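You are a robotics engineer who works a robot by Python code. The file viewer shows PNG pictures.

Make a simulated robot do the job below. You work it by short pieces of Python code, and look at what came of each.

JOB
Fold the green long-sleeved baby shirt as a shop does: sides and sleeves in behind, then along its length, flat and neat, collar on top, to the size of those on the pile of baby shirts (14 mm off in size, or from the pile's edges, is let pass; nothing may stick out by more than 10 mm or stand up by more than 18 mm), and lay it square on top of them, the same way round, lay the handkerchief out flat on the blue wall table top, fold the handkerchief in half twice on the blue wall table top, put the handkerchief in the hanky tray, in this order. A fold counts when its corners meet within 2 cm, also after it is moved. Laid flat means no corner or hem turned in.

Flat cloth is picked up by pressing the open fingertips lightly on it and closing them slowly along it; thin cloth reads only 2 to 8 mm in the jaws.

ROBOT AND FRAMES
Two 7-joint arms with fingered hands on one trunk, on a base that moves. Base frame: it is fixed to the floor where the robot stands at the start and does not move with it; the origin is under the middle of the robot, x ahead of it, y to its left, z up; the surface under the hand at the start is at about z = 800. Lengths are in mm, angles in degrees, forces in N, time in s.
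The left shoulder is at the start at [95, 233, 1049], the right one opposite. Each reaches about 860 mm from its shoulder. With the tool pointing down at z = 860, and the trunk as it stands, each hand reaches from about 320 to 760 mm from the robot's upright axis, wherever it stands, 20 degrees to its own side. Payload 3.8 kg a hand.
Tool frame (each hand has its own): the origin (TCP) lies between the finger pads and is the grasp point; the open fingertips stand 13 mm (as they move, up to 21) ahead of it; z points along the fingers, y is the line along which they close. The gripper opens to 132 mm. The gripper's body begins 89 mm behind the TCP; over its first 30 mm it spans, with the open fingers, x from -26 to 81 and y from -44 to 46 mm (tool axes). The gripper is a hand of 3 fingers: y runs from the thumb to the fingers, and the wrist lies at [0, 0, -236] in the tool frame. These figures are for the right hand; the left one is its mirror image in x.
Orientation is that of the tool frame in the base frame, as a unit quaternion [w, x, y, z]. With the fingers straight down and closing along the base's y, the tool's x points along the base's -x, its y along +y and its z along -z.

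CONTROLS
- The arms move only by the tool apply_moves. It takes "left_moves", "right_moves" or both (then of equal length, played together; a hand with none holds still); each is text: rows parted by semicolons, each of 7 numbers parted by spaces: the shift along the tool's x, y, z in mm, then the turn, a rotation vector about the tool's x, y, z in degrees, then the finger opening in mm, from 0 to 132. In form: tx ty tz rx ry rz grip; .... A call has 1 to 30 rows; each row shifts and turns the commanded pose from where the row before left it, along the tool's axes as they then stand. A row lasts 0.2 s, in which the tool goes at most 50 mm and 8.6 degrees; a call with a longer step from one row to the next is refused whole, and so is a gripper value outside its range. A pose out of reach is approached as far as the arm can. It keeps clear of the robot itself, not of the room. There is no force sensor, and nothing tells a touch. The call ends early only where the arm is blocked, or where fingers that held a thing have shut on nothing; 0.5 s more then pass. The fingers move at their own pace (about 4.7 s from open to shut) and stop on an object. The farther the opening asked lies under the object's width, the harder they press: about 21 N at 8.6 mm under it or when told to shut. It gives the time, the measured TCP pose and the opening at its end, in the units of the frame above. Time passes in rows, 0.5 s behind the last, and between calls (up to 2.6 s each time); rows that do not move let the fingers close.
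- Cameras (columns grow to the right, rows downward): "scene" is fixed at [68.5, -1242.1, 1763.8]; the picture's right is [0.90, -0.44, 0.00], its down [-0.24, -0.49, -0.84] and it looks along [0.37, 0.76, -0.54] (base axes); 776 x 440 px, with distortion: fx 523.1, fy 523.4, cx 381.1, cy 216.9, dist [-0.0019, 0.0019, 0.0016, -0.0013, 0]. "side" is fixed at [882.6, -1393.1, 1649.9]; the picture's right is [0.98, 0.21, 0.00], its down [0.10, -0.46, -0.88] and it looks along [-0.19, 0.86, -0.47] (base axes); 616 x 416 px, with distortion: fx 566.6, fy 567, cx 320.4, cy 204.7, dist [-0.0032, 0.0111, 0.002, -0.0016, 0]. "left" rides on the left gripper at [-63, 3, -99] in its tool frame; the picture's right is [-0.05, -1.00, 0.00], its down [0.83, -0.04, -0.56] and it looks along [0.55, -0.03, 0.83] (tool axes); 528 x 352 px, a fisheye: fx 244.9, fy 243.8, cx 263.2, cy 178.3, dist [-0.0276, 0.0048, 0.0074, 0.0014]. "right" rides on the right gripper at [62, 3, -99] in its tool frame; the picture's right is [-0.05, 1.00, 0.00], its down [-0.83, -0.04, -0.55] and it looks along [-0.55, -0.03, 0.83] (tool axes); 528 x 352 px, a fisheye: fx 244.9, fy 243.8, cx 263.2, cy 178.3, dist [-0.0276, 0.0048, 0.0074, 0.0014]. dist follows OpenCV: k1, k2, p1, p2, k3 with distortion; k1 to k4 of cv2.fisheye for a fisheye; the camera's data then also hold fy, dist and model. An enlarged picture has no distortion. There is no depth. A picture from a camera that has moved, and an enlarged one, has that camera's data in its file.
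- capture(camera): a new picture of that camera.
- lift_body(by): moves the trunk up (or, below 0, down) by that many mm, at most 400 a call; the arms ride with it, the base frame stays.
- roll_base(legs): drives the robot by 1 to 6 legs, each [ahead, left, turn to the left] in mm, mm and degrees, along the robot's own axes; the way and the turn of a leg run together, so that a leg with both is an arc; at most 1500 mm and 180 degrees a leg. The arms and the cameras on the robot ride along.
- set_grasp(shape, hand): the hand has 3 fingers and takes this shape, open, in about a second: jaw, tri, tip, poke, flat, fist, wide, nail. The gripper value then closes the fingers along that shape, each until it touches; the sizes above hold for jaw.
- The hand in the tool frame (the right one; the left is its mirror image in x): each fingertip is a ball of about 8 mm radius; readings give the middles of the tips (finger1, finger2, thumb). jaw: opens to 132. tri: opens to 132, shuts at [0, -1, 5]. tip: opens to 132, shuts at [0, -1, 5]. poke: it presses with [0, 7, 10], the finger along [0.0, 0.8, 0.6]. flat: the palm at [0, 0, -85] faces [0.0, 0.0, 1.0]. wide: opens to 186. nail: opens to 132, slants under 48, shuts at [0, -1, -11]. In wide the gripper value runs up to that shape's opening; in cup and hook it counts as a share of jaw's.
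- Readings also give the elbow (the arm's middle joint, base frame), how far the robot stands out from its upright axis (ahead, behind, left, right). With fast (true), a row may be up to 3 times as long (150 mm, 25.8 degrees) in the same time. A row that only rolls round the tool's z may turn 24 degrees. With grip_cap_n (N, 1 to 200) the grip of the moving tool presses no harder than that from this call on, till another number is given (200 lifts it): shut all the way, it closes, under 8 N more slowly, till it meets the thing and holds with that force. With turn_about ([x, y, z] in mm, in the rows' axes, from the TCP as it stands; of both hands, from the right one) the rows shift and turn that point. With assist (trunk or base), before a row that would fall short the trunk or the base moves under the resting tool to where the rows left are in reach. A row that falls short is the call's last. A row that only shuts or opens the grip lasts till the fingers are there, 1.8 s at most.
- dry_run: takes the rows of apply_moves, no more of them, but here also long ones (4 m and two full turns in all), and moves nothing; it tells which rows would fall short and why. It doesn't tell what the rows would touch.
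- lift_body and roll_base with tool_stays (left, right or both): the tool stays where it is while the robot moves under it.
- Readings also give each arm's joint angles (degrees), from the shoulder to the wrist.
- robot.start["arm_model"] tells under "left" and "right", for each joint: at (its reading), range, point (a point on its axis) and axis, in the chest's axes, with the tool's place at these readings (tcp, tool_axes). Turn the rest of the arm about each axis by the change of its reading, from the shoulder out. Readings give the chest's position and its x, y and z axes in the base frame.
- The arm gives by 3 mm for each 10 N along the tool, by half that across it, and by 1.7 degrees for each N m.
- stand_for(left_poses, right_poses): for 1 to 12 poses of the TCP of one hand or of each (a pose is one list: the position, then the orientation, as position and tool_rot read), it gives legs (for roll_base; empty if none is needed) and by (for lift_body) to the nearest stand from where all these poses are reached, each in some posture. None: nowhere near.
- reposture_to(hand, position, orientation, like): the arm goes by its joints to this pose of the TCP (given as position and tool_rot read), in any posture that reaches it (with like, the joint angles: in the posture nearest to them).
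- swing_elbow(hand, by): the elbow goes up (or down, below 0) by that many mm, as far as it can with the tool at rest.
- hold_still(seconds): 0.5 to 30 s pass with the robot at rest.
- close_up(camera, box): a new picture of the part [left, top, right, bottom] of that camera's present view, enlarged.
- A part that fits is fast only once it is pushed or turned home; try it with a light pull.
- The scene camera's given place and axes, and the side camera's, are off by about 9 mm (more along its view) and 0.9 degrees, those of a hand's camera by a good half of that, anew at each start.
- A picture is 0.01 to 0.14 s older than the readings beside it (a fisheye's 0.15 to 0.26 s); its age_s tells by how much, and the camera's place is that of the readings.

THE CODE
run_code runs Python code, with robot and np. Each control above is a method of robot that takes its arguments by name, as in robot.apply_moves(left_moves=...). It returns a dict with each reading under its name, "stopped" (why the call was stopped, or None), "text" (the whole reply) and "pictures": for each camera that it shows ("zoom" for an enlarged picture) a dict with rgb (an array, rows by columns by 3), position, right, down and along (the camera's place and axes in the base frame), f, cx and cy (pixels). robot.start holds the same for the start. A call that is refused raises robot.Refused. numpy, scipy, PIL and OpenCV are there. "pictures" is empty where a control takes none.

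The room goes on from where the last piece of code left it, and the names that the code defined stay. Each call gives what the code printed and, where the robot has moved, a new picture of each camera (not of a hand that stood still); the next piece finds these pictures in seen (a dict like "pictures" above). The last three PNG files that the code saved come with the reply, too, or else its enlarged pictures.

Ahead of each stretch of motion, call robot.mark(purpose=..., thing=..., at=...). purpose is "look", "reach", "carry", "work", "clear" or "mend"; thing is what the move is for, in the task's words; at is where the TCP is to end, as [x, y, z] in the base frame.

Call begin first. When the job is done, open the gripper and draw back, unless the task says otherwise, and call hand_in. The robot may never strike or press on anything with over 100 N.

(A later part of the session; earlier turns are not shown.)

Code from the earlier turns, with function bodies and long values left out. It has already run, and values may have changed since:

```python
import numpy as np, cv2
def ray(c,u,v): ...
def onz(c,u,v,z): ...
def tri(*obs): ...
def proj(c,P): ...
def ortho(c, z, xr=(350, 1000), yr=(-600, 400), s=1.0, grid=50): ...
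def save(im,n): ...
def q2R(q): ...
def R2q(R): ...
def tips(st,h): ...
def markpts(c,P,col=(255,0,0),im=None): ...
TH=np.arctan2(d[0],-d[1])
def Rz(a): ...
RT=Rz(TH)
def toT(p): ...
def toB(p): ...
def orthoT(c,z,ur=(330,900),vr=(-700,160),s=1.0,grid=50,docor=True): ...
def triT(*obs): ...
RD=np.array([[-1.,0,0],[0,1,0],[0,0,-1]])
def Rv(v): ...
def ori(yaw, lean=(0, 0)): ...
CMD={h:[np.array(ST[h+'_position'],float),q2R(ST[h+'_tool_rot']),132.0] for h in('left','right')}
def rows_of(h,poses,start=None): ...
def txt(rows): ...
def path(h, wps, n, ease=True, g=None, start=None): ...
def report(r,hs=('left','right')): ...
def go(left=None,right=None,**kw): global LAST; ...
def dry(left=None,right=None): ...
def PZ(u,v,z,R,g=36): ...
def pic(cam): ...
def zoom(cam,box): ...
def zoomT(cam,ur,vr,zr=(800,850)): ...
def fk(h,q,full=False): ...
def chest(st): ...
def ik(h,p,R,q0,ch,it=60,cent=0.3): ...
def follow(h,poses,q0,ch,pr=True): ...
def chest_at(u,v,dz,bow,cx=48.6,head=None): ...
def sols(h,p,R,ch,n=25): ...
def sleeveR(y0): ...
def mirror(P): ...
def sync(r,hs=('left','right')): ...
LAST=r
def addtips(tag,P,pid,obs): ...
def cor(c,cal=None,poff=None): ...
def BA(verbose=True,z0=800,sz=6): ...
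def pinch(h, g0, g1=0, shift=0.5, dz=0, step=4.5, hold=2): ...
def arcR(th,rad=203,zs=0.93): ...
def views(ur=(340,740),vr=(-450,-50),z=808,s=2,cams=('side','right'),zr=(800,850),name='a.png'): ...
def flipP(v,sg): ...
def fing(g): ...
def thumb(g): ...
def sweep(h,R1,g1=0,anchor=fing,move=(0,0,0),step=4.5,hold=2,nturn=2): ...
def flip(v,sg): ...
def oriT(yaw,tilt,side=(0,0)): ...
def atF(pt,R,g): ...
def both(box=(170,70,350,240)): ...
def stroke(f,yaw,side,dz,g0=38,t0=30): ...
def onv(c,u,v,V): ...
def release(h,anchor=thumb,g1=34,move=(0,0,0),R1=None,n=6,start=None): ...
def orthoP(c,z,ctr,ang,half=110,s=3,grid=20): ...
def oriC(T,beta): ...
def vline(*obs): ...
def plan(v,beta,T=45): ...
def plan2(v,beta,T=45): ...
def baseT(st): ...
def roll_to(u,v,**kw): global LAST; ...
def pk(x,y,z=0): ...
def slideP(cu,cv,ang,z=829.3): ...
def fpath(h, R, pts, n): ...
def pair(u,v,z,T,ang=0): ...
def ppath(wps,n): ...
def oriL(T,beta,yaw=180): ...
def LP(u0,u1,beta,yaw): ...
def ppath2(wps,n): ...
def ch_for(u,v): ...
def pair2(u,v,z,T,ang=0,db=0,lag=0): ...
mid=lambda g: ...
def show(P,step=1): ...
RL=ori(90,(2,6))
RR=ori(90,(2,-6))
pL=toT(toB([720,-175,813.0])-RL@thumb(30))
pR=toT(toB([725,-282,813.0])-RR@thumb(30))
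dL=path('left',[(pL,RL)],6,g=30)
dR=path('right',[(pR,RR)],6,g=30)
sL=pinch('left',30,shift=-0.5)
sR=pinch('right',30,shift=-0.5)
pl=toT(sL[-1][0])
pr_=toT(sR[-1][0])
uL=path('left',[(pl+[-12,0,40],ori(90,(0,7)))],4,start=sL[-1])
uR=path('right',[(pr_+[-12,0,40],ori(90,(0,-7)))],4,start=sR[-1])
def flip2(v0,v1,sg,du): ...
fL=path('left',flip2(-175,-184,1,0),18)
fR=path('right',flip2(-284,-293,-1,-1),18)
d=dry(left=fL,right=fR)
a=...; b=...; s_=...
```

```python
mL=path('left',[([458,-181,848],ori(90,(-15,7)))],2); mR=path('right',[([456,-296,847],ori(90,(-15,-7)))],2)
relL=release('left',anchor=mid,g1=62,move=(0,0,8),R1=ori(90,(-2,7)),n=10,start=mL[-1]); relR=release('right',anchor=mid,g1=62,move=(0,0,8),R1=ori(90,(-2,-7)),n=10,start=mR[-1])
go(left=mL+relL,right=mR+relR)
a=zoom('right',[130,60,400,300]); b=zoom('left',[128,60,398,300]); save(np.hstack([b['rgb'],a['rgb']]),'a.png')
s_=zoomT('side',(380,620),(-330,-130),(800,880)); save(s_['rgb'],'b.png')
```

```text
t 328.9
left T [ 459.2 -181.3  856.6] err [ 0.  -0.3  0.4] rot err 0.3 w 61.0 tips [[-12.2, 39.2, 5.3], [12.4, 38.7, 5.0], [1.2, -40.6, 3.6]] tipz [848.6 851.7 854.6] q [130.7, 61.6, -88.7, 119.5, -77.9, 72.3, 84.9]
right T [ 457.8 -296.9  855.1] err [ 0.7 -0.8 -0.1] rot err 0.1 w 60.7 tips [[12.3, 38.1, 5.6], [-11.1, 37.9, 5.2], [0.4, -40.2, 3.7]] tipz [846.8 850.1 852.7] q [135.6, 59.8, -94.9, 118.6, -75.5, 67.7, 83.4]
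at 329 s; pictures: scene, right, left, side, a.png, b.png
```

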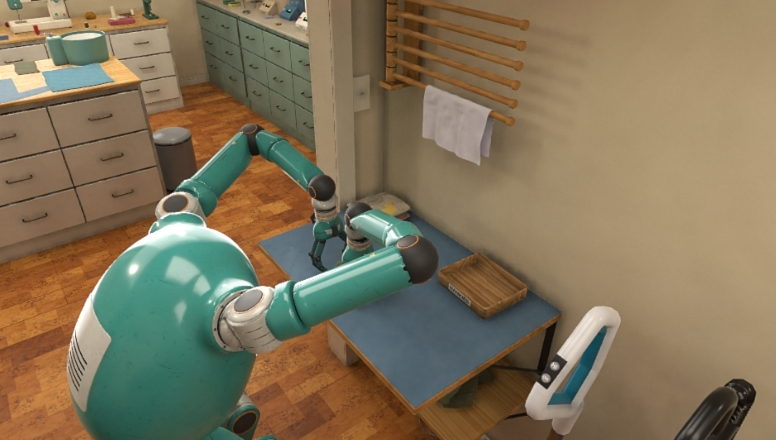

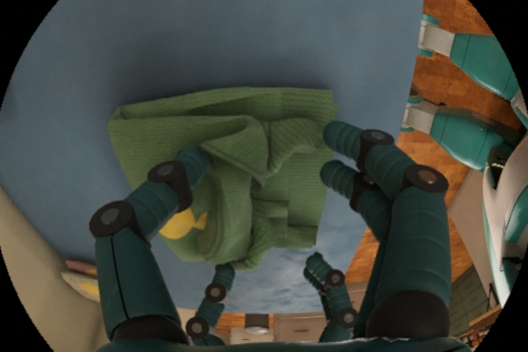

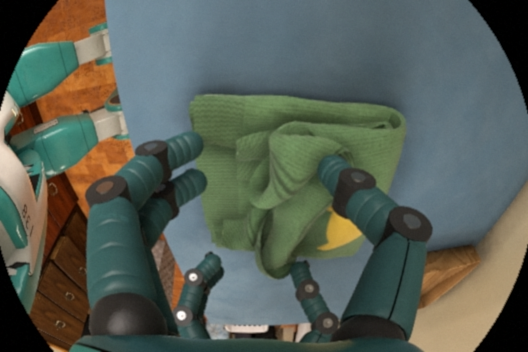

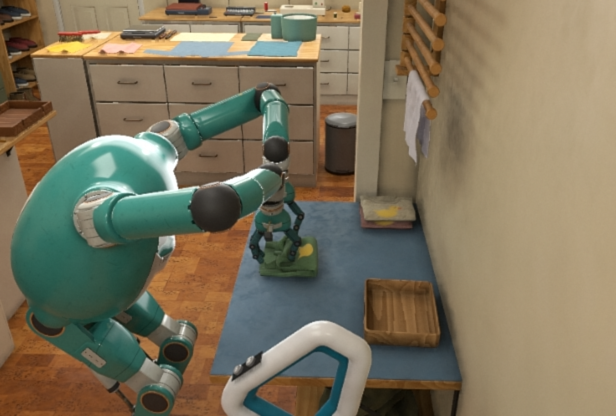

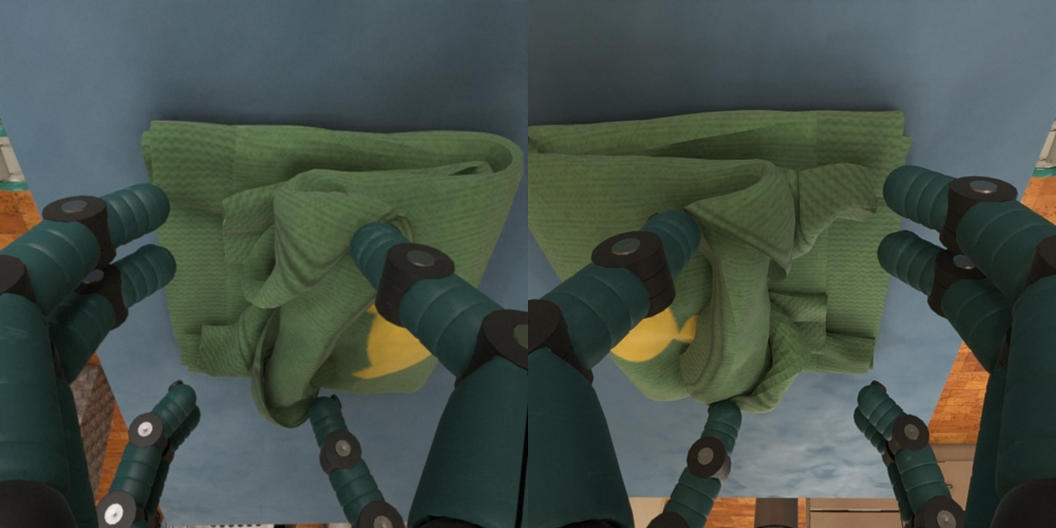

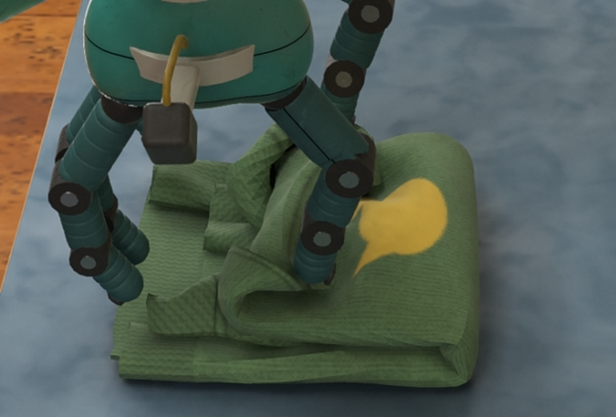

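```python
a=zoom('right',[165,95,295,275]); b=zoom('left',[245,95,385,285]); s_=zoomT('side',(430,550),(-310,-170),(815,865))
save(a['rgb'],'a.png'); save(b['rgb'],'b.png'); save(s_['rgb'],'c.png')
```

```text
at 329 s; pictures: a.png, b.png, c.png
```

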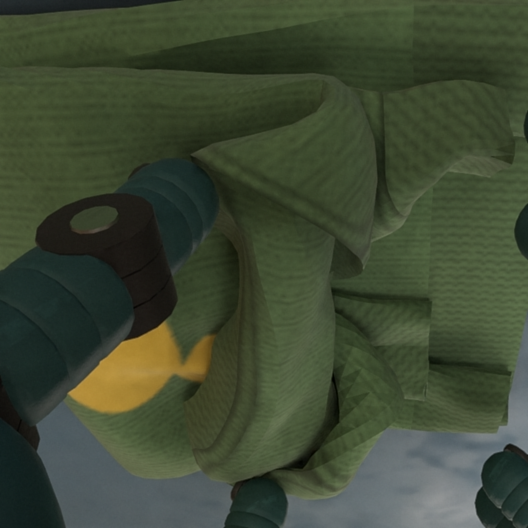

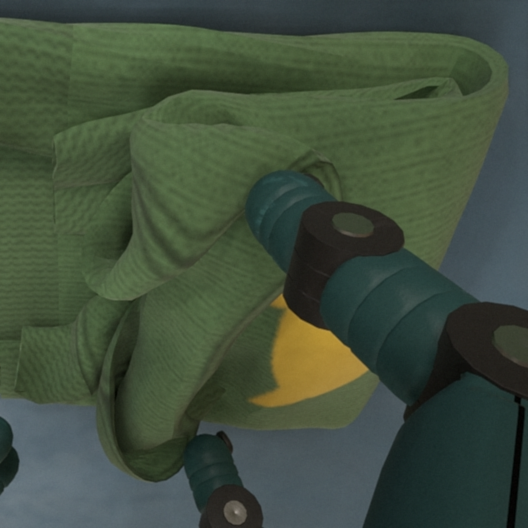

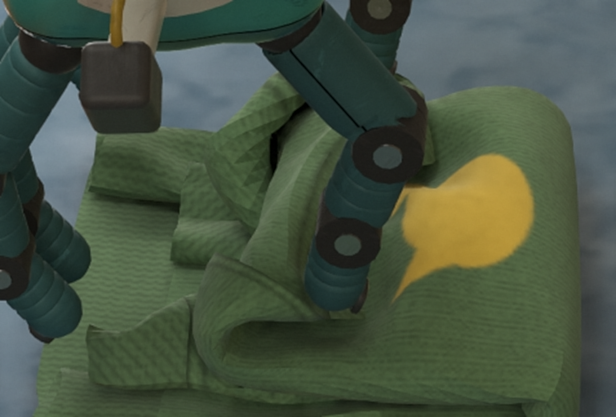

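```python
print('duck tail',triT((s_,393,303),(b,250,402)))
print('R flap end',triT((a,368,262),(s_,213,257)))
print('R shoulder corner',triT((a,193,153),(s_,335,318)))
print('L collar tip',triT((a,187,405),(s_,437,163)))
print('collar mid',triT((a,238,280),(b,235,335)))
print('L flap end',triT((a,395,405),(b,100,295),(s_,215,135)))
print('R cuff end',triT((a,513,160),(s_,87,326)))
print('L cuff end',triT((a,430,298),(s_,172,260)))
print('R fold top corner',triT((a,325,78),(s_,225,350)))
for px in [(330,165),(300,150),(250,130),(190,92),(135,150)]:
    print(px,[np.round(toT(onz(cor(b),*px,z))).tolist() for z in (835,845,855)])
print(toT(tips(LAST,'left')),toT(tips(LAST,'right')))
```

```text
duck tail (array([ 513.8, -283.9,  836. ]), [0.5, 0.5])
R flap end (array([ 460.2, -262.8,  835.8]), [1.1, 1.1])
R shoulder corner (array([ 497.1, -295.2,  836.2]), [2.2, 2.2])
L collar tip (array([ 521.7, -196.4,  829.7]), [0.8, 0.8])
collar mid (array([ 498.8, -251.4,  830.5]), [4.2, 4.2])
L flap end (array([ 456.1, -216.6,  847.2]), [3.1, 1.2, 2.1])
R cuff end (array([ 426.5, -287.7,  828.6]), [1.1, 1.1])
L cuff end (array([ 442.7, -218.2,  805.9]), [1.2, 1.2])
R fold top corner (array([ 467.3, -312.9,  837.3]), [2.2, 2.2])
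(330, 165) [[513.0, -182.0, 835.0], [508.0, -175.0, 845.0], [503.0, -169.0, 855.0]]
(300, 150) [[505.0, -178.0, 835.0], [500.0, -171.0, 845.0], [496.0, -165.0, 855.0]]
(250, 130) [[491.0, -173.0, 835.0], [488.0, -167.0, 845.0], [485.0, -161.0, 855.0]]
(190, 92) [[476.0, -163.0, 835.0], [474.0, -158.0, 845.0], [472.0, -153.0, 855.0]]
(135, 150) [[465.0, -179.0, 835.0], [464.0, -173.0, 845.0], [463.0, -166.0, 855.0]]
[[ 420.2 -169.9  848.6]
 [ 420.6 -194.3  851.7]
 [ 499.9 -182.9  854.6]] [[ 419.9 -308.3  846.8]
 [ 420.  -285.2  850.1]
 [ 498.1 -296.8  852.7]]
at 329 s; pictures: none, as the robot has not moved
```

```python
def tpath(h,R,pts,n,g):
    p0,R0,g0=CMD[h]; wps=[(toT(toB(p)-R@thumb(g)),R) for p in pts]; return path(h,wps,n,g=g)
RL=ori(90,(2,7)); RR=ori(90,(2,-7))
tL=tpath('left',RL,[(502,-190,846.5),(480,-190,846),(455,-189,843.5),(428,-188,839)],16,62)
tR=tpath('right',RR,[(493,-289,845.5),(475,-289,845.5),(452,-290,843.5),(426,-291,840)],16,62)
uL=path('left',[(toT(tL[-1][0])+[-4,0,25],RL),([425,-165,915],ori(90,(0,9)))],8,start=tL[-1]); uR=path('right',[(toT(tR[-1][0])+[-4,0,25],RR),([425,-310,915],ori(90,(0,-9)))],8,start=tR[-1])
d=dry(left=tL+uL,right=tR+uR)
if 'every row' in d['text']:
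    robot.mark(purpose='work',thing='green baby shirt collar',at=[float(x) for x in tR[-1][0]])
    go(left=tL,right=tR)
    a=zoom('right',[60,60,330,300]); b=zoom('left',[198,60,468,300]); save(np.hstack([b['rgb'],a['rgb']]),'a.png')
    s_=zoomT('side',(380,620),(-330,-130),(800,880)); save(s_['rgb'],'b.png')
```

```text
every row is in reach
left fingertips at the last pose, as now bent (base frame): [[408.0, -80.0, 909.0], [412.0, -103.0, 912.0], [488.0, -77.0, 911.0]]
right fingertips at the last pose, as now bent (base frame): [[440.0, -245.0, 907.0], [436.0, -222.0, 912.0], [515.0, -219.0, 911.0]]
t 332.5
left T [ 388.3 -187.   844.4] err [ 0.1  0.4 -0.2] rot err 0.4 w 61.4 tips [[-12.2, 39.2, 5.3], [12.4, 38.7, 5.0], [1.2, -40.6, 3.6]] tipz [839.  842.1 839.7] q [131.0, 61.1, -88.7, 130.0, -77.2, 70.0, 95.4]
right T [ 386.9 -292.2  845.6] err [ 0.7 -0.6  0. ] rot err 0.3 w 61.2 tips [[12.5, 39.6, 5.6], [-11.8, 38.9, 4.6], [0.4, -40.2, 3.7]] tipz [839.8 843.7 840.6] q [136.6, 59.6, -94.7, 129.3, -75.1, 65.4, 93.9]
at 333 s; pictures: scene, right, left, side, a.png, b.png
```

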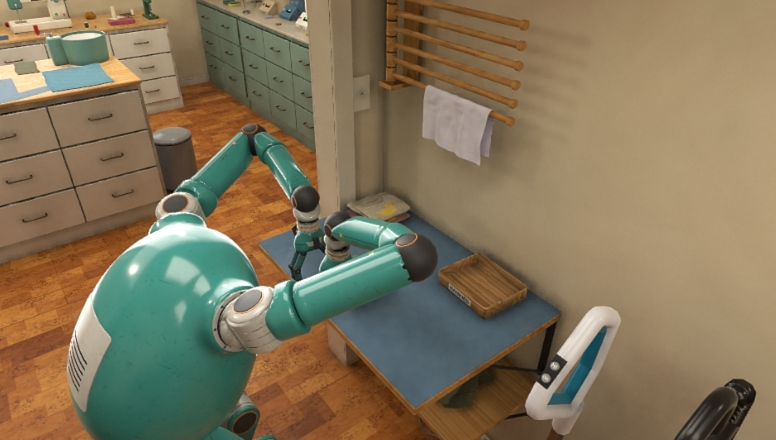

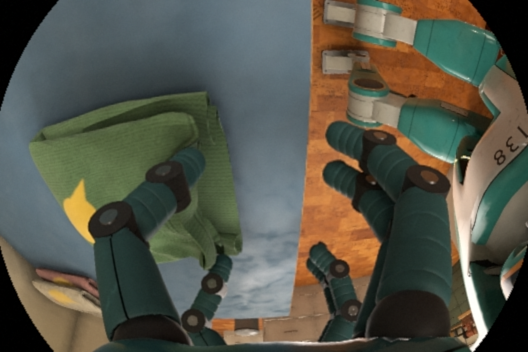

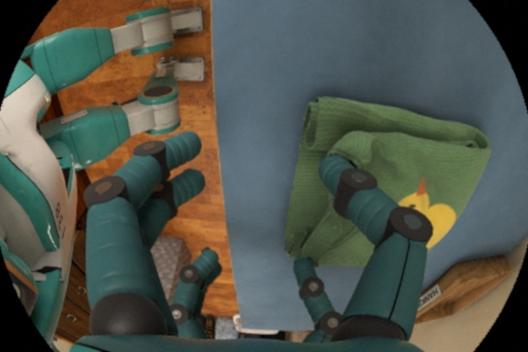

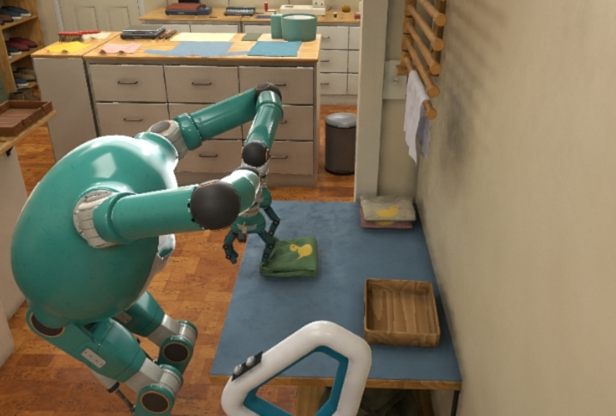

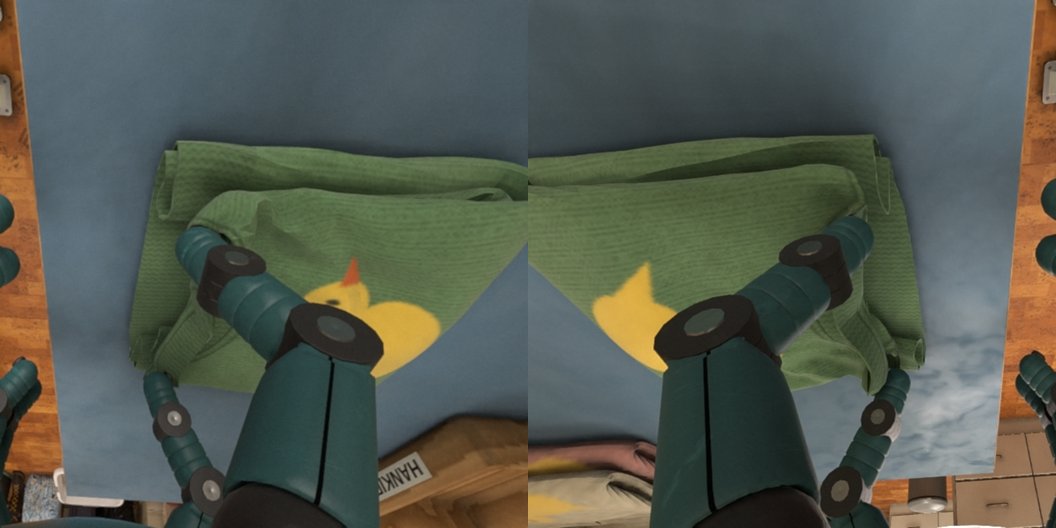

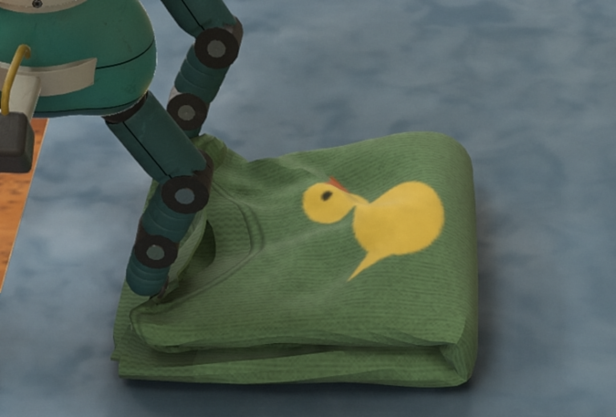

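```python
pl=toT(CMD['left'][0]); pr_=toT(CMD['right'][0])
uL=path('left',[(pl+[-14,0,2],RL),(pl+[-16,3,30],RL),([440,-140,925],ori(90,(0,10)))],12); uR=path('right',[(pr_+[-8,0,4],RR),(pr_+[-8,-3,32],RR),([440,-335,925],ori(100,(0,-10)))],12)
d=dry(left=uL,right=uR)
if 'every row' in d['text']:
    robot.mark(purpose='clear',thing='green baby shirt',at=[float(x) for x in uR[-1][0]])
    go(left=uL,right=uR)
    a=zoom('right',[110,20,370,240]); b=zoom('left',[158,20,418,240]); save(np.hstack([b['rgb'],a['rgb']]),'a.png')
    s_=zoomT('side',(390,600),(-330,-140),(800,860)); save(s_['rgb'],'b.png')
    save(np.hstack([orthoT(s_,820,(380,620),(-360,-120),2.5),orthoT(a,820,(380,620),(-360,-120),2.5),orthoT(b,820,(380,620),(-360,-120),2.5)]),'c.png')
```

```text
every row is in reach
left fingertips at the last pose, as now bent (base frame): [[418.0, -53.0, 919.0], [423.0, -76.0, 923.0], [498.0, -50.0, 922.0]]
right fingertips at the last pose, as now bent (base frame): [[462.0, -273.0, 915.0], [454.0, -251.0, 920.0], [532.0, -234.0, 922.0]]
t 335.7
left T [ 440.2 -140.   925.5] err [ 0.2 -0.   0.5] rot err 0.3 w 61.4 tips [[-12.2, 39.2, 5.3], [12.4, 38.7, 5.0], [1.2, -40.6, 3.6]] tipz [918.3 922.8 922. ] q [134.0, 73.3, -82.5, 122.4, -66.3, 77.9, 77.7]
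right T [ 441.4 -335.8  924.7] err [ 1.4 -0.8 -0.3] rot err 0.1 w 61.2 tips [[12.5, 39.6, 5.6], [-11.8, 38.9, 4.6], [0.4, -40.2, 3.7]] tipz [915.8 921.  922.2] q [138.5, 71.2, -88.0, 121.1, -65.1, 74.6, 66.6]
at 336 s; pictures: scene, right, left, side, a.png, b.png, c.png
```

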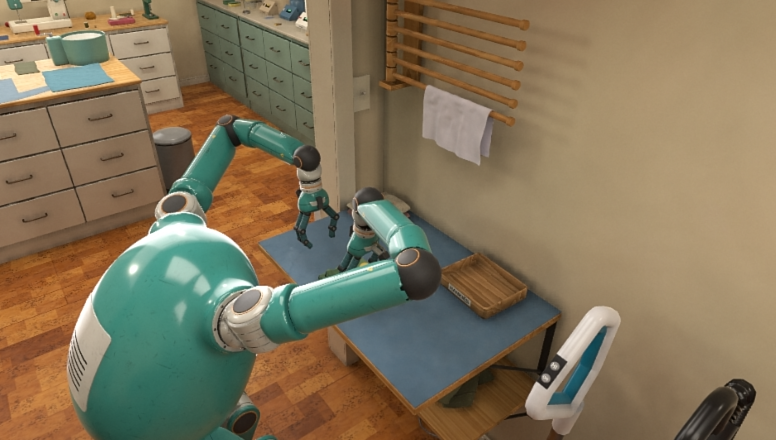

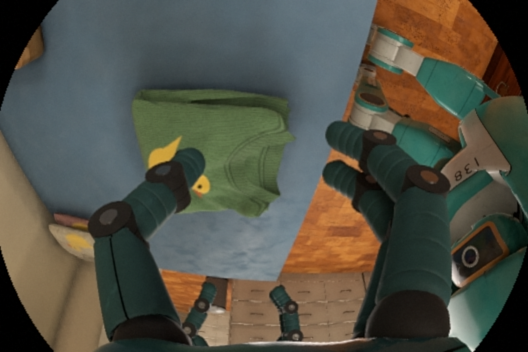

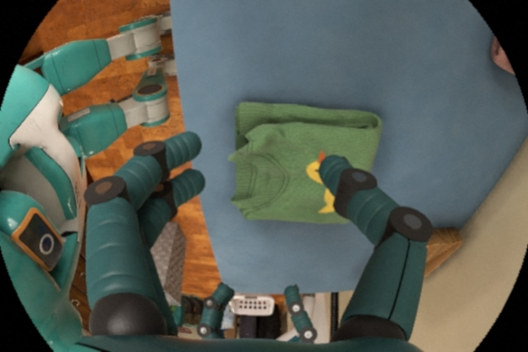

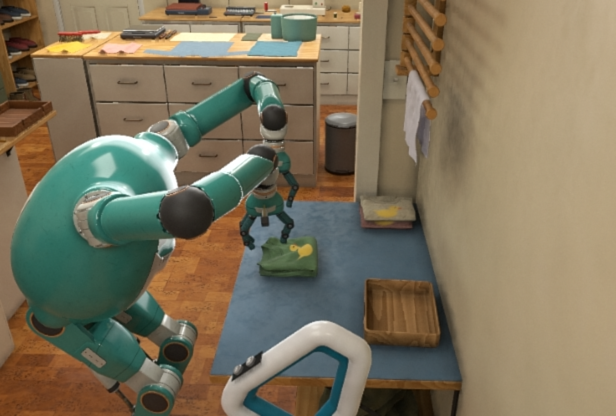

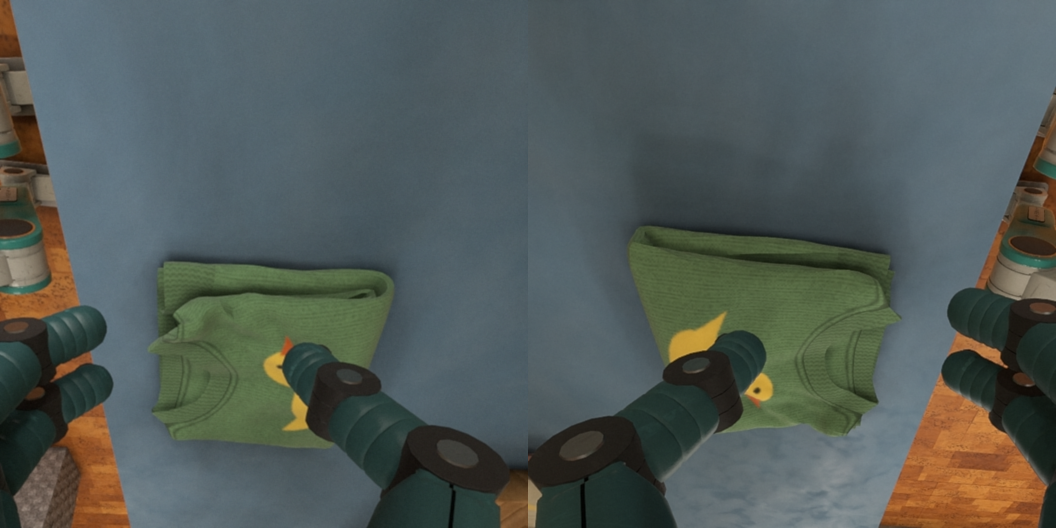

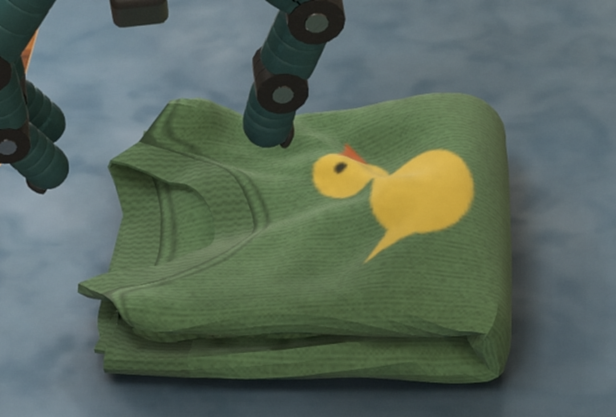

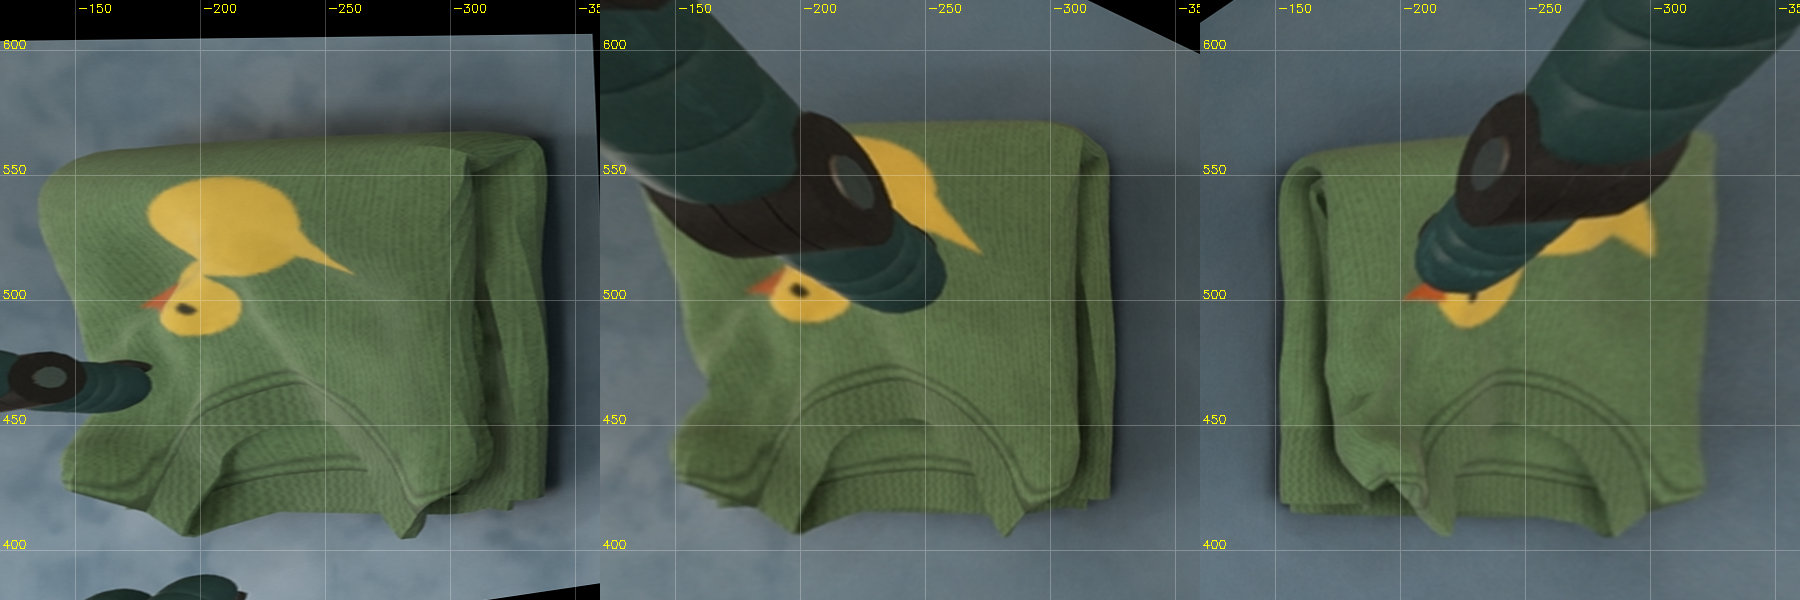

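```python
a=zoom('right',[125,80,305,230]); b=zoom('left',[220,90,390,235])
save(a['rgb'],'a.png'); save(b['rgb'],'b.png'); save(s_['rgb'],'c.png')
```

```text
at 336 s; pictures: a.png, b.png, c.png
```

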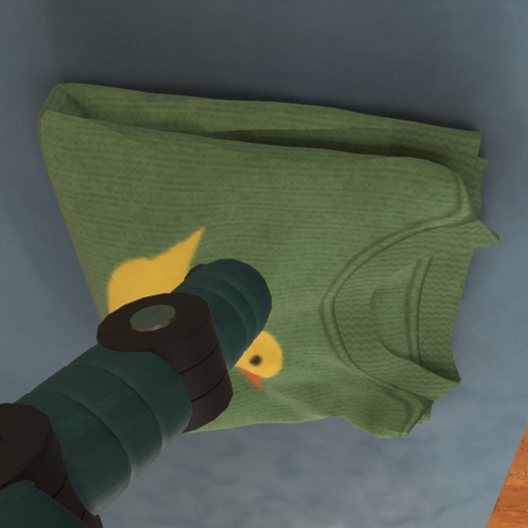

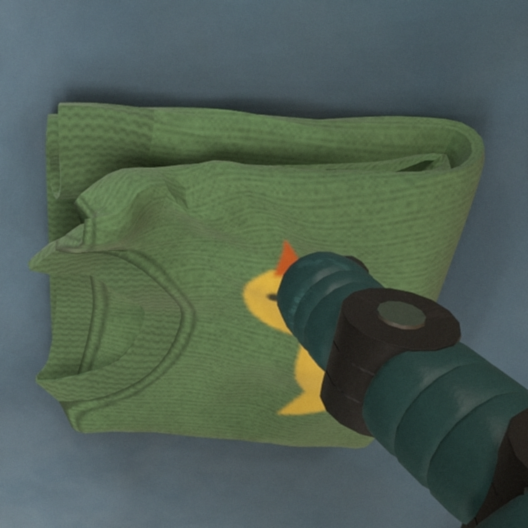

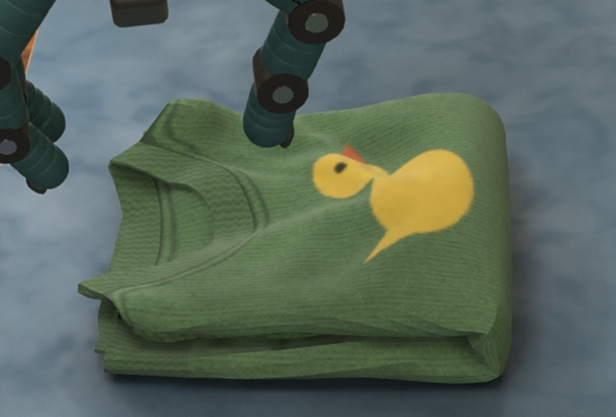

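```python
print('eye',triT((a,256,360),(b,272,297),(s_,340,168)))
print('tail',triT((a,205,227),(b,276,413),(s_,365,263)))
print('beak',triT((a,260,388),(b,287,240),(s_,346,143)))
print('L collar tip',triT((a,461,381),(b,28,266),(s_,108,164)))
print('R collar tip',triT((a,499,240),(b,35,380),(s_,78,291)))
print('L shoulder',triT((a,405,436),(b,78,203),(s_,168,100)))
print('R shoulder',triT((a,455,172),(b,76,430),(s_,140,335)))
print('neck',triT((a,323,305),(b,193,315),(s_,267,215)))
print('R fold top',triT((a,43,112),(s_,487,333)))
print('hem R',triT((a,479,131),(s_,105,370)))
for px in [(440,95),(470,95),(380,106),(300,112)]:
    print('side far edge',px,[np.round(toT(onz(cor(s_),*px,z))).tolist() for z in (835,845,855)])
for px in [(440,168),(400,172),(300,167),(220,160),(150,168),(484,150),(440,118),(300,112),(60,103)]:
    print('left',px,[np.round(toT(onz(cor(b),*px,z))).tolist() for z in (812,835,845)])
for px in [(65,83),(250,102),(479,131),(39,130)]:
    print('right',px,[np.round(toT(onz(cor(a),*px,z))).tolist() for z in (812,825,835)])
```

```text
eye (array([ 498.2, -216.7,  834.4]), [1.5, 1.5, 0.7])
tail (array([ 512.4, -283.4,  834.5]), [0.8, 1.0, 0.4])
beak (array([ 498.9, -193.4,  831. ]), [1.0, 1.0, 0.3])
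L collar tip (array([ 407.7, -210.4,  829.9]), [0.7, 0.4, 0.7])
R collar tip (array([ 405.2, -283.3,  820.3]), [1.4, 0.6, 1.4])
L shoulder (array([ 427.9, -176.5,  838.7]), [2.0, 1.7, 0.5])
R shoulder (array([ 427.6, -312.7,  823.4]), [2.6, 4.6, 5.4])
neck (array([ 471.7, -238.6,  823.1]), [2.1, 1.1, 2.1])
R fold top (array([ 560.2, -317.3,  828.6]), [1.3, 1.3])
hem R (array([ 419.3, -318.3,  807.6]), [0.2, 0.2])
side far edge (440, 95) [[534.0, -162.0, 835.0], [535.0, -179.0, 845.0], [536.0, -196.0, 855.0]]
side far edge (470, 95) [[546.0, -162.0, 835.0], [547.0, -179.0, 845.0], [548.0, -195.0, 855.0]]
side far edge (380, 106) [[511.0, -172.0, 835.0], [512.0, -188.0, 845.0], [513.0, -205.0, 855.0]]
side far edge (300, 112) [[480.0, -178.0, 835.0], [481.0, -194.0, 845.0], [483.0, -211.0, 855.0]]
left (440, 168) [[550.0, -174.0, 812.0], [538.0, -161.0, 835.0], [532.0, -155.0, 845.0]]
left (400, 172) [[537.0, -176.0, 812.0], [526.0, -163.0, 835.0], [521.0, -157.0, 845.0]]
left (300, 167) [[502.0, -176.0, 812.0], [495.0, -162.0, 835.0], [492.0, -157.0, 845.0]]
left (220, 160) [[474.0, -174.0, 812.0], [470.0, -161.0, 835.0], [468.0, -156.0, 845.0]]
left (150, 168) [[450.0, -179.0, 812.0], [448.0, -165.0, 835.0], [448.0, -159.0, 845.0]]
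left (484, 150) [[562.0, -166.0, 812.0], [549.0, -154.0, 835.0], [543.0, -149.0, 845.0]]
left (440, 118) [[543.0, -155.0, 812.0], [532.0, -144.0, 835.0], [527.0, -140.0, 845.0]]
left (300, 112) [[497.0, -156.0, 812.0], [491.0, -145.0, 835.0], [488.0, -140.0, 845.0]]
left (60, 103) [[419.0, -156.0, 812.0], [421.0, -145.0, 835.0], [422.0, -140.0, 845.0]]
right (65, 83) [[561.0, -319.0, 812.0], [554.0, -325.0, 825.0], [548.0, -330.0, 835.0]]
right (250, 102) [[500.0, -320.0, 812.0], [496.0, -326.0, 825.0], [494.0, -331.0, 835.0]]
right (479, 131) [[420.0, -320.0, 812.0], [422.0, -326.0, 825.0], [424.0, -331.0, 835.0]]
right (39, 130) [[575.0, -301.0, 812.0], [567.0, -308.0, 825.0], [561.0, -313.0, 835.0]]
at 336 s; pictures: none, as the robot has not moved
```

```python
import time
def hand_sph(h,g=8):
    s=1 if h=='right' else -1; k=g/62; S=[]
    for x,sy in((12,1),(-12,1),(0,-1)):
        S+=[(x,sy*(8.5+g/2),5,8),(x,sy*(22+27*k),-10-3*k,10),(x,sy*(41+18*k),-42,11),(x,sy*(35+9*k),-68,11),(x,sy*28,-90,12)]
    S+=[(0,17,-110,30),(0,-17,-110,30),(0,0,-135,40),(0,0,-170,42),(0,0,-203,42),(0,0,-236,48),(s*62,3,-103,23),(s*42,3,-120,14)]
    return np.array(S,float)
def arm_sph(h,p,R,q,ch,g=8):
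    H=hand_sph(h,g); P=p+H[:,:3]@R.T; r=list(H[:,3])
    t,Rt,pts,axs=fk(h,q,True); c,C=ch; el=c+C@pts[3]; sh=c+C@pts[1]; wr=p+R@np.array([0,0,-236])
    F=[wr+(el-wr)*a for a in np.linspace(0.12,1,8)]+[el+(sh-el)*a for a in (0.2,0.4,0.6)]
    return toT(np.vstack([P,F])),np.array(r+[45]*7+[55]+[50]*3)
BOX={'back':([876,-2000,0],[1000,2000,3000]),'leftwall':([747,139,0],[1000,260,3000]),'casing':([678,133,0],[747,270,3000]),'switch':([740,123,1160],[825,140,1252]),
     'rack':([760,-30,1262],[876,50,1700]),'rods':([778,-480,1288],[804,0,1700]),'hanky':([770,-410,1155],[812,-172,1310]),'table':([358,-665,770],[876,117,802]),'pile':([686,-57,802],[857,103,846])}
def room_d(P,r,skip=()):
    out={}
    for k,(lo,hi) in BOX.items():
        if k in skip: continue
        d=np.linalg.norm(np.maximum(np.maximum(np.array(lo)-P,P-np.array(hi)),0),axis=1)-r; out[k]=d.min()
    return out
def self_d(A,B):
    return (np.linalg.norm(A[0][:,None]-B[0][None],axis=2)-A[1][:,None]-B[1][None]).min()
def chB(u,v,head=0,dz=0): return chest_at(u,v,dz,30,head=np.degrees(TH)+head)
print(chB(24,-241.8,-0.5)[0],chest(LAST)[0])
def oriP(yaw,tilt,lean,dyaw=0):   # closing along v; tilt: wrist toward +v; lean: wrist toward the robot (-u)
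    return RT@Rz(np.radians(dyaw))@Rv([-tilt,0,0])@Rv([0,-lean,0])@Rz(np.radians(yaw))@RD
def evalpose(poses,ch,q0,g=8,it=40):
    A={};out={};Q={}
    for h in('left','right'):
        p,R=poses[h]; q,e,m,el=ik(h,toB(p),R,q0[h],ch,it=it); Q[h]=q; A[h]=arm_sph(h,toB(p),R,q,ch,g)
        rd=room_d(*A[h]); k=min(rd,key=rd.get); out[h]=(round(e,1),round(m),k,round(rd[k]))
    out['self']=round(self_d(A['left'],A['right'])); return out,Q
q0={'left':[125,55,-85,100,-78,82,0],'right':[125,55,-85,100,-78,82,0]}
t0=time.time()
print('1a: left far')
for base in [(110,0,0),(110,100,0),(110,-100,0),(110,100,-15),(60,50,0)]:
    for lr,tr in [(30,-10),(40,-10),(40,-25)]:
        qq=dict(q0); qq['right']=[125,55,-85,100,-78,82,120]; qq['left']=[125,55,-85,100,-78,82,-50]
        o,Q=evalpose({'left':([830,60,872],oriP(0,-12,25)),'right':([716,60,872],oriP(0,tr,lr))},chB(*base),qq)
        print(base,lr,tr,o,np.round(Q['right']).tolist())
print('L: right far, left yaw 0')
for base in [(110,0,0),(110,100,0),(110,-100,0),(110,-200,20)]:
    for ll,tl in [(45,-5),(52,-5)]:
        qq=dict(q0); qq['left']=[125,55,-85,100,-78,82,-30]
        o,Q=evalpose({'right':([830,60,872],oriP(180,-15,25)),'left':([716,60,872],oriP(0,tl,ll))},chB(*base),qq)
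        print(base,ll,tl,o,np.round(Q['left']).tolist())
print('L: right far, left yaw 180')
for base in [(110,0,0),(110,-100,0),(110,-200,20),(60,-100,10)]:
    for ll,tl in [(28,-5),(35,-5)]:
        qq=dict(q0); qq['left']=[125,55,-85,100,-78,82,140]
        o,Q=evalpose({'right':([830,60,872],oriP(180,-15,25)),'left':([716,60,872],oriP(180,tl,ll))},chB(*base),qq)
        print(base,ll,tl,o,np.round(Q['left']).tolist())
print(time.time()-t0)
```

```text
[ 116.  -224.7 1037.4] [ 114.  -223.6 1037.3]
1a: left far
(110, 0, 0) 30 -10 {'left': (np.float64(0.0), 37, 'casing', 0), 'right': (np.float64(0.0), 1, 'pile', 10), 'self': -1} [108.0, 32.0, -58.0, 93.0, -126.0, 90.0, 171.0]
(110, 0, 0) 40 -10 {'left': (np.float64(0.0), 37, 'casing', 0), 'right': (np.float64(0.0), 4, 'pile', 9), 'self': 26} [98.0, 26.0, -49.0, 99.0, -147.0, 98.0, 168.0]
(110, 0, 0) 40 -25 {'left': (np.float64(0.0), 37, 'casing', 0), 'right': (np.float64(0.0), 7, 'pile', 9), 'self': 50} [85.0, 23.0, -35.0, 105.0, -153.0, 92.0, 165.0]
(110, 100, 0) 30 -10 {'left': (np.float64(0.0), 28, 'back', 10), 'right': (np.float64(0.0), 2, 'pile', 10), 'self': -13} [108.0, 51.0, -63.0, 105.0, -117.0, 82.0, 170.0]
(110, 100, 0) 40 -10 {'left': (np.float64(0.0), 28, 'back', 10), 'right': (np.float64(0.0), 6, 'pile', 9), 'self': 11} [92.0, 43.0, -45.0, 112.0, -140.0, 95.0, 166.0]
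(110, 100, 0) 40 -25 {'left': (np.float64(0.0), 28, 'back', 10), 'right': (np.float64(0.0), 9, 'pile', 9), 'self': 41} [79.0, 39.0, -30.0, 115.0, -142.0, 89.0, 163.0]
(110, -100, 0) 30 -10 {'left': (np.float64(0.0), 39, 'casing', 6), 'right': (np.float64(0.0), 0, 'pile', 10), 'self': -7} [117.0, 17.0, -63.0, 74.0, -126.0, 86.0, 172.0]
(110, -100, 0) 40 -10 {'left': (np.float64(0.0), 39, 'casing', 6), 'right': (np.float64(0.0), 2, 'pile', 9), 'self': 20} [106.0, 12.0, -53.0, 81.0, -149.0, 93.0, 170.0]
(110, -100, 0) 40 -25 {'left': (np.float64(0.0), 39, 'casing', 6), 'right': (np.float64(0.0), 3, 'pile', 9), 'self': 48} [94.0, 11.0, -41.0, 90.0, -158.0, 89.0, 169.0]
(110, 100, -15) 30 -10 {'left': (np.float64(0.0), 33, 'casing', -22), 'right': (np.float64(0.0), 9, 'pile', 10), 'self': 15} [121.0, 32.0, -74.0, 87.0, -112.0, 72.0, 163.0]
(110, 100, -15) 40 -10 {'left': (np.float64(0.0), 33, 'casing', -22), 'right': (np.float64(0.0), 9, 'pile', 9), 'self': 43} [106.0, 28.0, -58.0, 96.0, -136.0, 83.0, 163.0]
(110, 100, -15) 40 -25 {'left': (np.float64(0.0), 33, 'casing', -22), 'right': (np.float64(0.0), 11, 'pile', 9), 'self': 58} [93.0, 27.0, -45.0, 100.0, -139.0, 78.0, 161.0]
(60, 50, 0) 30 -10 {'left': (np.float64(12.1), 5, 'back', 10), 'right': (np.float64(0.0), 5, 'pile', 10), 'self': -48} [118.0, 42.0, -73.0, 87.0, -113.0, 74.0, 167.0]
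(60, 50, 0) 40 -10 {'left': (np.float64(12.1), 5, 'back', 10), 'right': (np.float64(0.0), 6, 'pile', 9), 'self': -36} [101.0, 37.0, -54.0, 95.0, -138.0, 86.0, 166.0]
(60, 50, 0) 40 -25 {'left': (np.float64(12.1), 5, 'back', 10), 'right': (np.float64(0.0), 9, 'pile', 9), 'self': 9} [88.0, 34.0, -37.0, 100.0, -143.0, 82.0, 163.0]
L: right far, left yaw 0
(110, 0, 0) 45 -5 {'left': (np.float64(0.0), 31, 'pile', 7), 'right': (np.float64(0.0), 45, 'pile', 5), 'self': 20} [130.0, 51.0, -96.0, 113.0, -127.0, 79.0, 7.0]
(110, 0, 0) 52 -5 {'left': (np.float64(0.0), 27, 'pile', 7), 'right': (np.float64(0.0), 45, 'pile', 5), 'self': 33} [130.0, 50.0, -99.0, 117.0, -136.0, 81.0, 14.0]
(110, 100, 0) 45 -5 {'left': (np.float64(0.0), 36, 'pile', 7), 'right': (np.float64(0.0), 49, 'pile', 5), 'self': 20} [134.0, 34.0, -97.0, 99.0, -122.0, 79.0, 10.0]
(110, 100, 0) 52 -5 {'left': (np.float64(0.0), 34, 'pile', 7), 'right': (np.float64(0.0), 49, 'pile', 5), 'self': 33} [135.0, 33.0, -100.0, 103.0, -129.0, 81.0, 17.0]
(110, -100, 0) 45 -5 {'left': (np.float64(0.0), 22, 'pile', 7), 'right': (np.float64(1.5), 9, 'pile', 5), 'self': 20} [123.0, 69.0, -92.0, 122.0, -131.0, 75.0, -1.0]
(110, -100, 0) 52 -5 {'left': (np.float64(0.0), 18, 'pile', 7), 'right': (np.float64(1.5), 9, 'pile', 5), 'self': 33} [121.0, 69.0, -94.0, 126.0, -142.0, 76.0, 5.0]
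(110, -200, 20) 45 -5 {'left': (np.float64(0.0), 37, 'pile', 7), 'right': (np.float64(0.0), 42, 'pile', 5), 'self': 20} [122.0, 55.0, -89.0, 104.0, -127.0, 60.0, -20.0]
(110, -200, 20) 52 -5 {'left': (np.float64(0.0), 24, 'pile', 7), 'right': (np.float64(0.0), 42, 'pile', 5), 'self': 33} [120.0, 56.0, -89.0, 109.0, -140.0, 60.0, -13.0]
L: right far, left yaw 180
(110, 0, 0) 28 -5 {'left': (np.float64(0.0), 4, 'pile', 7), 'right': (np.float64(0.0), 45, 'pile', 5), 'self': 24} [122.0, 49.0, -79.0, 100.0, -110.0, 86.0, 168.0]
(110, 0, 0) 35 -5 {'left': (np.float64(0.0), 3, 'pile', 6), 'right': (np.float64(0.0), 45, 'pile', 5), 'self': 44} [112.0, 48.0, -69.0, 106.0, -124.0, 93.0, 169.0]
(110, -100, 0) 28 -5 {'left': (np.float64(0.0), 10, 'pile', 7), 'right': (np.float64(1.5), 9, 'pile', 5), 'self': 7} [120.0, 65.0, -80.0, 108.0, -109.0, 81.0, 162.0]
(110, -100, 0) 35 -5 {'left': (np.float64(0.0), 7, 'pile', 6), 'right': (np.float64(1.5), 9, 'pile', 5), 'self': 21} [112.0, 66.0, -73.0, 114.0, -120.0, 83.0, 165.0]
(110, -200, 20) 28 -5 {'left': (np.float64(0.0), 31, 'pile', 7), 'right': (np.float64(0.0), 42, 'pile', 5), 'self': 28} [124.0, 48.0, -83.0, 88.0, -105.0, 71.0, 141.0]
(110, -200, 20) 35 -5 {'left': (np.float64(0.0), 26, 'pile', 6), 'right': (np.float64(0.0), 42, 'pile', 5), 'self': 47} [120.0, 51.0, -80.0, 96.0, -115.0, 69.0, 146.0]
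(60, -100, 10) 28 -5 {'left': (np.float64(0.0), 24, 'pile', 7), 'right': (np.float64(0.5), 9, 'pile', 5), 'self': 4} [125.0, 45.0, -84.0, 83.0, -106.0, 74.0, 148.0]
(60, -100, 10) 35 -5 {'left': (np.float64(0.0), 18, 'pile', 6), 'right': (np.float64(0.5), 9, 'pile', 5), 'self': 17} [120.0, 47.0, -80.0, 91.0, -117.0, 74.0, 154.0]
0.5129623413085938
at 336 s; pictures: none, as the robot has not moved
```

```python
res=[]
for bu in (-40,20,70,110):
  for bv in (0,80,160,240):
    for hd in (0,-15):
      for uc in (460,500,540):
        for T_,lr,ll in [(45,20,45),(38,15,42)]:
            qq={'left':[125,55,-85,100,-78,82,0],'right':[125,40,-85,80,-78,82,0]}
            o,Q=evalpose({'right':([uc+57,124,815],oriP(180,T_,lr)),'left':([uc-57,124,815],oriP(0,T_,ll))},chB(bu,bv,hd),qq,g=30,it=50)
            sc=min(o['left'][1]-o['left'][0]*3,o['right'][1]-o['right'][0]*3,o['self']+10,(o['right'][3] if o['right'][2]=='casing' else 99))
            res.append((sc,(bu,bv,hd,uc,T_,lr,ll),o,Q))
res.sort(key=lambda x:-x[0])
for r_ in res[:25]: print(round(r_[0]),r_[1],{k:(tuple(map(lambda x:x if isinstance(x,str) else float(x),v)) if k!='self' else v) for k,v in r_[2].items()},np.round(r_[3]['left']).tolist(),np.round(r_[3]['right']).tolist())
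```

```text
9 (-40, 240, 0, 540, 38, 15, 42) {'left': (0.0, 9.0, 'table', 10.0), 'right': (0.0, 22.0, 'table', 13.0), 'self': 39} [116.0, 38.0, -92.0, 118.0, -155.0, 67.0, 52.0] [131.0, 28.0, -108.0, 68.0, -97.0, 93.0, -29.0]
9 (70, 240, 0, 540, 38, 15, 42) {'left': (0.0, 9.0, 'table', 10.0), 'right': (0.0, 21.0, 'table', 13.0), 'self': 39} [127.0, 28.0, -102.0, 133.0, -155.0, 82.0, 74.0] [137.0, 34.0, -111.0, 97.0, -91.0, 94.0, -8.0]
8 (-40, 240, 0, 460, 38, 15, 42) {'left': (0.0, 8.0, 'table', 10.0), 'right': (0.0, 21.0, 'table', 13.0), 'self': 39} [123.0, 32.0, -99.0, 129.0, -156.0, 78.0, 67.0] [136.0, 33.0, -110.0, 90.0, -93.0, 94.0, -13.0]
8 (-40, 240, 0, 500, 38, 15, 42) {'left': (0.0, 8.0, 'table', 10.0), 'right': (0.0, 21.0, 'table', 13.0), 'self': 39} [119.0, 36.0, -95.0, 124.0, -156.0, 72.0, 59.0] [134.0, 31.0, -110.0, 80.0, -95.0, 94.0, -21.0]
8 (20, 240, 0, 460, 38, 15, 42) {'left': (0.0, 8.0, 'table', 10.0), 'right': (0.0, 20.0, 'table', 13.0), 'self': 39} [132.0, 23.0, -105.0, 136.0, -154.0, 86.0, 82.0] [139.0, 34.0, -111.0, 103.0, -90.0, 95.0, -2.0]
8 (20, 240, 0, 500, 38, 15, 42) {'left': (0.0, 8.0, 'table', 10.0), 'right': (0.0, 21.0, 'table', 13.0), 'self': 39} [126.0, 30.0, -101.0, 132.0, -156.0, 81.0, 72.0] [137.0, 34.0, -110.0, 95.0, -92.0, 94.0, -10.0]
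8 (20, 240, 0, 540, 38, 15, 42) {'left': (0.0, 8.0, 'table', 10.0), 'right': (0.0, 21.0, 'table', 13.0), 'self': 39} [121.0, 34.0, -97.0, 127.0, -156.0, 75.0, 63.0] [135.0, 32.0, -110.0, 85.0, -94.0, 94.0, -17.0]
7 (-40, 160, 0, 540, 38, 15, 42) {'left': (0.0, 7.0, 'table', 10.0), 'right': (0.0, 19.0, 'table', 13.0), 'self': 39} [103.0, 52.0, -81.0, 128.0, -157.0, 66.0, 41.0] [131.0, 13.0, -108.0, 49.0, -94.0, 96.0, -34.0]
7 (70, 240, 0, 500, 38, 15, 42) {'left': (0.0, 7.0, 'table', 10.0), 'right': (0.0, 20.0, 'table', 13.0), 'self': 37} [133.0, 21.0, -105.0, 137.0, -153.0, 87.0, 84.0] [139.0, 34.0, -111.0, 105.0, -89.0, 95.0, -0.0]
7 (110, 240, 0, 540, 38, 15, 42) {'left': (0.0, 7.0, 'table', 10.0), 'right': (0.0, 20.0, 'table', 13.0), 'self': 37} [133.0, 21.0, -105.0, 137.0, -153.0, 87.0, 84.0] [139.0, 34.0, -111.0, 105.0, -89.0, 95.0, -0.0]
6 (-40, 240, -15, 540, 38, 15, 42) {'left': (0.0, 6.0, 'table', 10.0), 'right': (0.0, 22.0, 'table', 13.0), 'self': 33} [112.0, 55.0, -92.0, 131.0, -158.0, 76.0, 59.0] [129.0, -1.0, -103.0, 33.0, -101.0, 92.0, -49.0]
5 (-40, 240, -15, 500, 38, 15, 42) {'left': (0.0, 5.0, 'table', 10.0), 'right': (0.0, 22.0, 'table', 13.0), 'self': 39} [116.0, 51.0, -98.0, 137.0, -159.0, 82.0, 67.0] [134.0, 8.0, -106.0, 56.0, -96.0, 93.0, -36.0]
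5 (20, 240, -15, 540, 38, 15, 42) {'left': (0.0, 5.0, 'table', 10.0), 'right': (0.0, 22.0, 'table', 13.0), 'self': 39} [120.0, 48.0, -101.0, 139.0, -158.0, 85.0, 72.0] [135.0, 10.0, -106.0, 63.0, -95.0, 93.0, -31.0]
5 (70, 240, 0, 460, 38, 15, 42) {'left': (0.0, 5.0, 'table', 10.0), 'right': (0.0, 20.0, 'table', 13.0), 'self': 19} [139.0, 13.0, -107.0, 139.0, -148.0, 92.0, 95.0] [141.0, 34.0, -110.0, 113.0, -87.0, 95.0, 7.0]
5 (110, 240, 0, 500, 38, 15, 42) {'left': (0.0, 5.0, 'table', 10.0), 'right': (0.0, 20.0, 'table', 13.0), 'self': 19} [139.0, 13.0, -107.0, 139.0, -148.0, 92.0, 95.0] [141.0, 34.0, -110.0, 113.0, -87.0, 95.0, 7.0]
4 (-40, 160, 0, 500, 38, 15, 42) {'left': (0.0, 4.0, 'table', 10.0), 'right': (0.0, 19.0, 'table', 13.0), 'self': 39} [105.0, 51.0, -85.0, 135.0, -160.0, 73.0, 47.0] [134.0, 17.0, -109.0, 64.0, -90.0, 96.0, -24.0]
4 (70, 240, 0, 460, 45, 20, 45) {'left': (0.0, 4.0, 'table', 7.0), 'right': (0.0, 19.0, 'table', 12.0), 'self': 16} [143.0, 8.0, -113.0, 140.0, -154.0, 96.0, 108.0] [143.0, 27.0, -115.0, 113.0, -88.0, 96.0, 9.0]
4 (70, 240, 0, 500, 45, 20, 45) {'left': (0.0, 4.0, 'table', 7.0), 'right': (0.0, 19.0, 'table', 12.0), 'self': 27} [137.0, 17.0, -112.0, 137.0, -160.0, 91.0, 98.0] [141.0, 28.0, -115.0, 106.0, -91.0, 96.0, 2.0]
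4 (110, 240, 0, 500, 45, 20, 45) {'left': (0.0, 4.0, 'table', 7.0), 'right': (0.0, 19.0, 'table', 12.0), 'self': 16} [143.0, 8.0, -113.0, 140.0, -154.0, 96.0, 108.0] [143.0, 27.0, -115.0, 113.0, -88.0, 96.0, 9.0]
4 (110, 240, 0, 540, 45, 20, 45) {'left': (0.0, 4.0, 'table', 7.0), 'right': (0.0, 19.0, 'table', 12.0), 'self': 27} [137.0, 17.0, -112.0, 137.0, -160.0, 91.0, 98.0] [141.0, 28.0, -115.0, 106.0, -91.0, 96.0, 2.0]
3 (-40, 240, -15, 460, 38, 15, 42) {'left': (0.0, 3.0, 'table', 10.0), 'right': (0.0, 22.0, 'table', 13.0), 'self': 39} [123.0, 44.0, -105.0, 141.0, -158.0, 88.0, 77.0] [137.0, 12.0, -107.0, 70.0, -94.0, 93.0, -26.0]
3 (20, 160, 0, 540, 38, 15, 42) {'left': (0.0, 3.0, 'table', 10.0), 'right': (0.0, 20.0, 'table', 13.0), 'self': 39} [106.0, 50.0, -87.0, 138.0, -161.0, 76.0, 50.0] [136.0, 18.0, -110.0, 70.0, -88.0, 95.0, -20.0]
3 (20, 240, 0, 460, 45, 20, 45) {'left': (0.0, 3.0, 'table', 7.0), 'right': (0.0, 19.0, 'table', 12.0), 'self': 30} [135.0, 20.0, -111.0, 137.0, -161.0, 89.0, 95.0] [141.0, 29.0, -115.0, 104.0, -91.0, 96.0, 0.0]
3 (110, 240, 0, 460, 38, 15, 42) {'left': (0.0, 3.0, 'table', 10.0), 'right': (0.0, 21.0, 'table', 13.0), 'self': 11} [145.0, 5.0, -106.0, 141.0, -143.0, 96.0, 104.0] [142.0, 32.0, -109.0, 120.0, -84.0, 94.0, 14.0]
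2 (-40, 80, 0, 500, 38, 15, 42) {'left': (0.0, 2.0, 'table', 10.0), 'right': (0.0, 15.0, 'table', 13.0), 'self': 39} [86.0, 65.0, -68.0, 142.0, -159.0, 67.0, 32.0] [131.0, -2.0, -107.0, 35.0, -91.0, 100.0, -35.0]
at 336 s; pictures: none, as the robot has not moved
```

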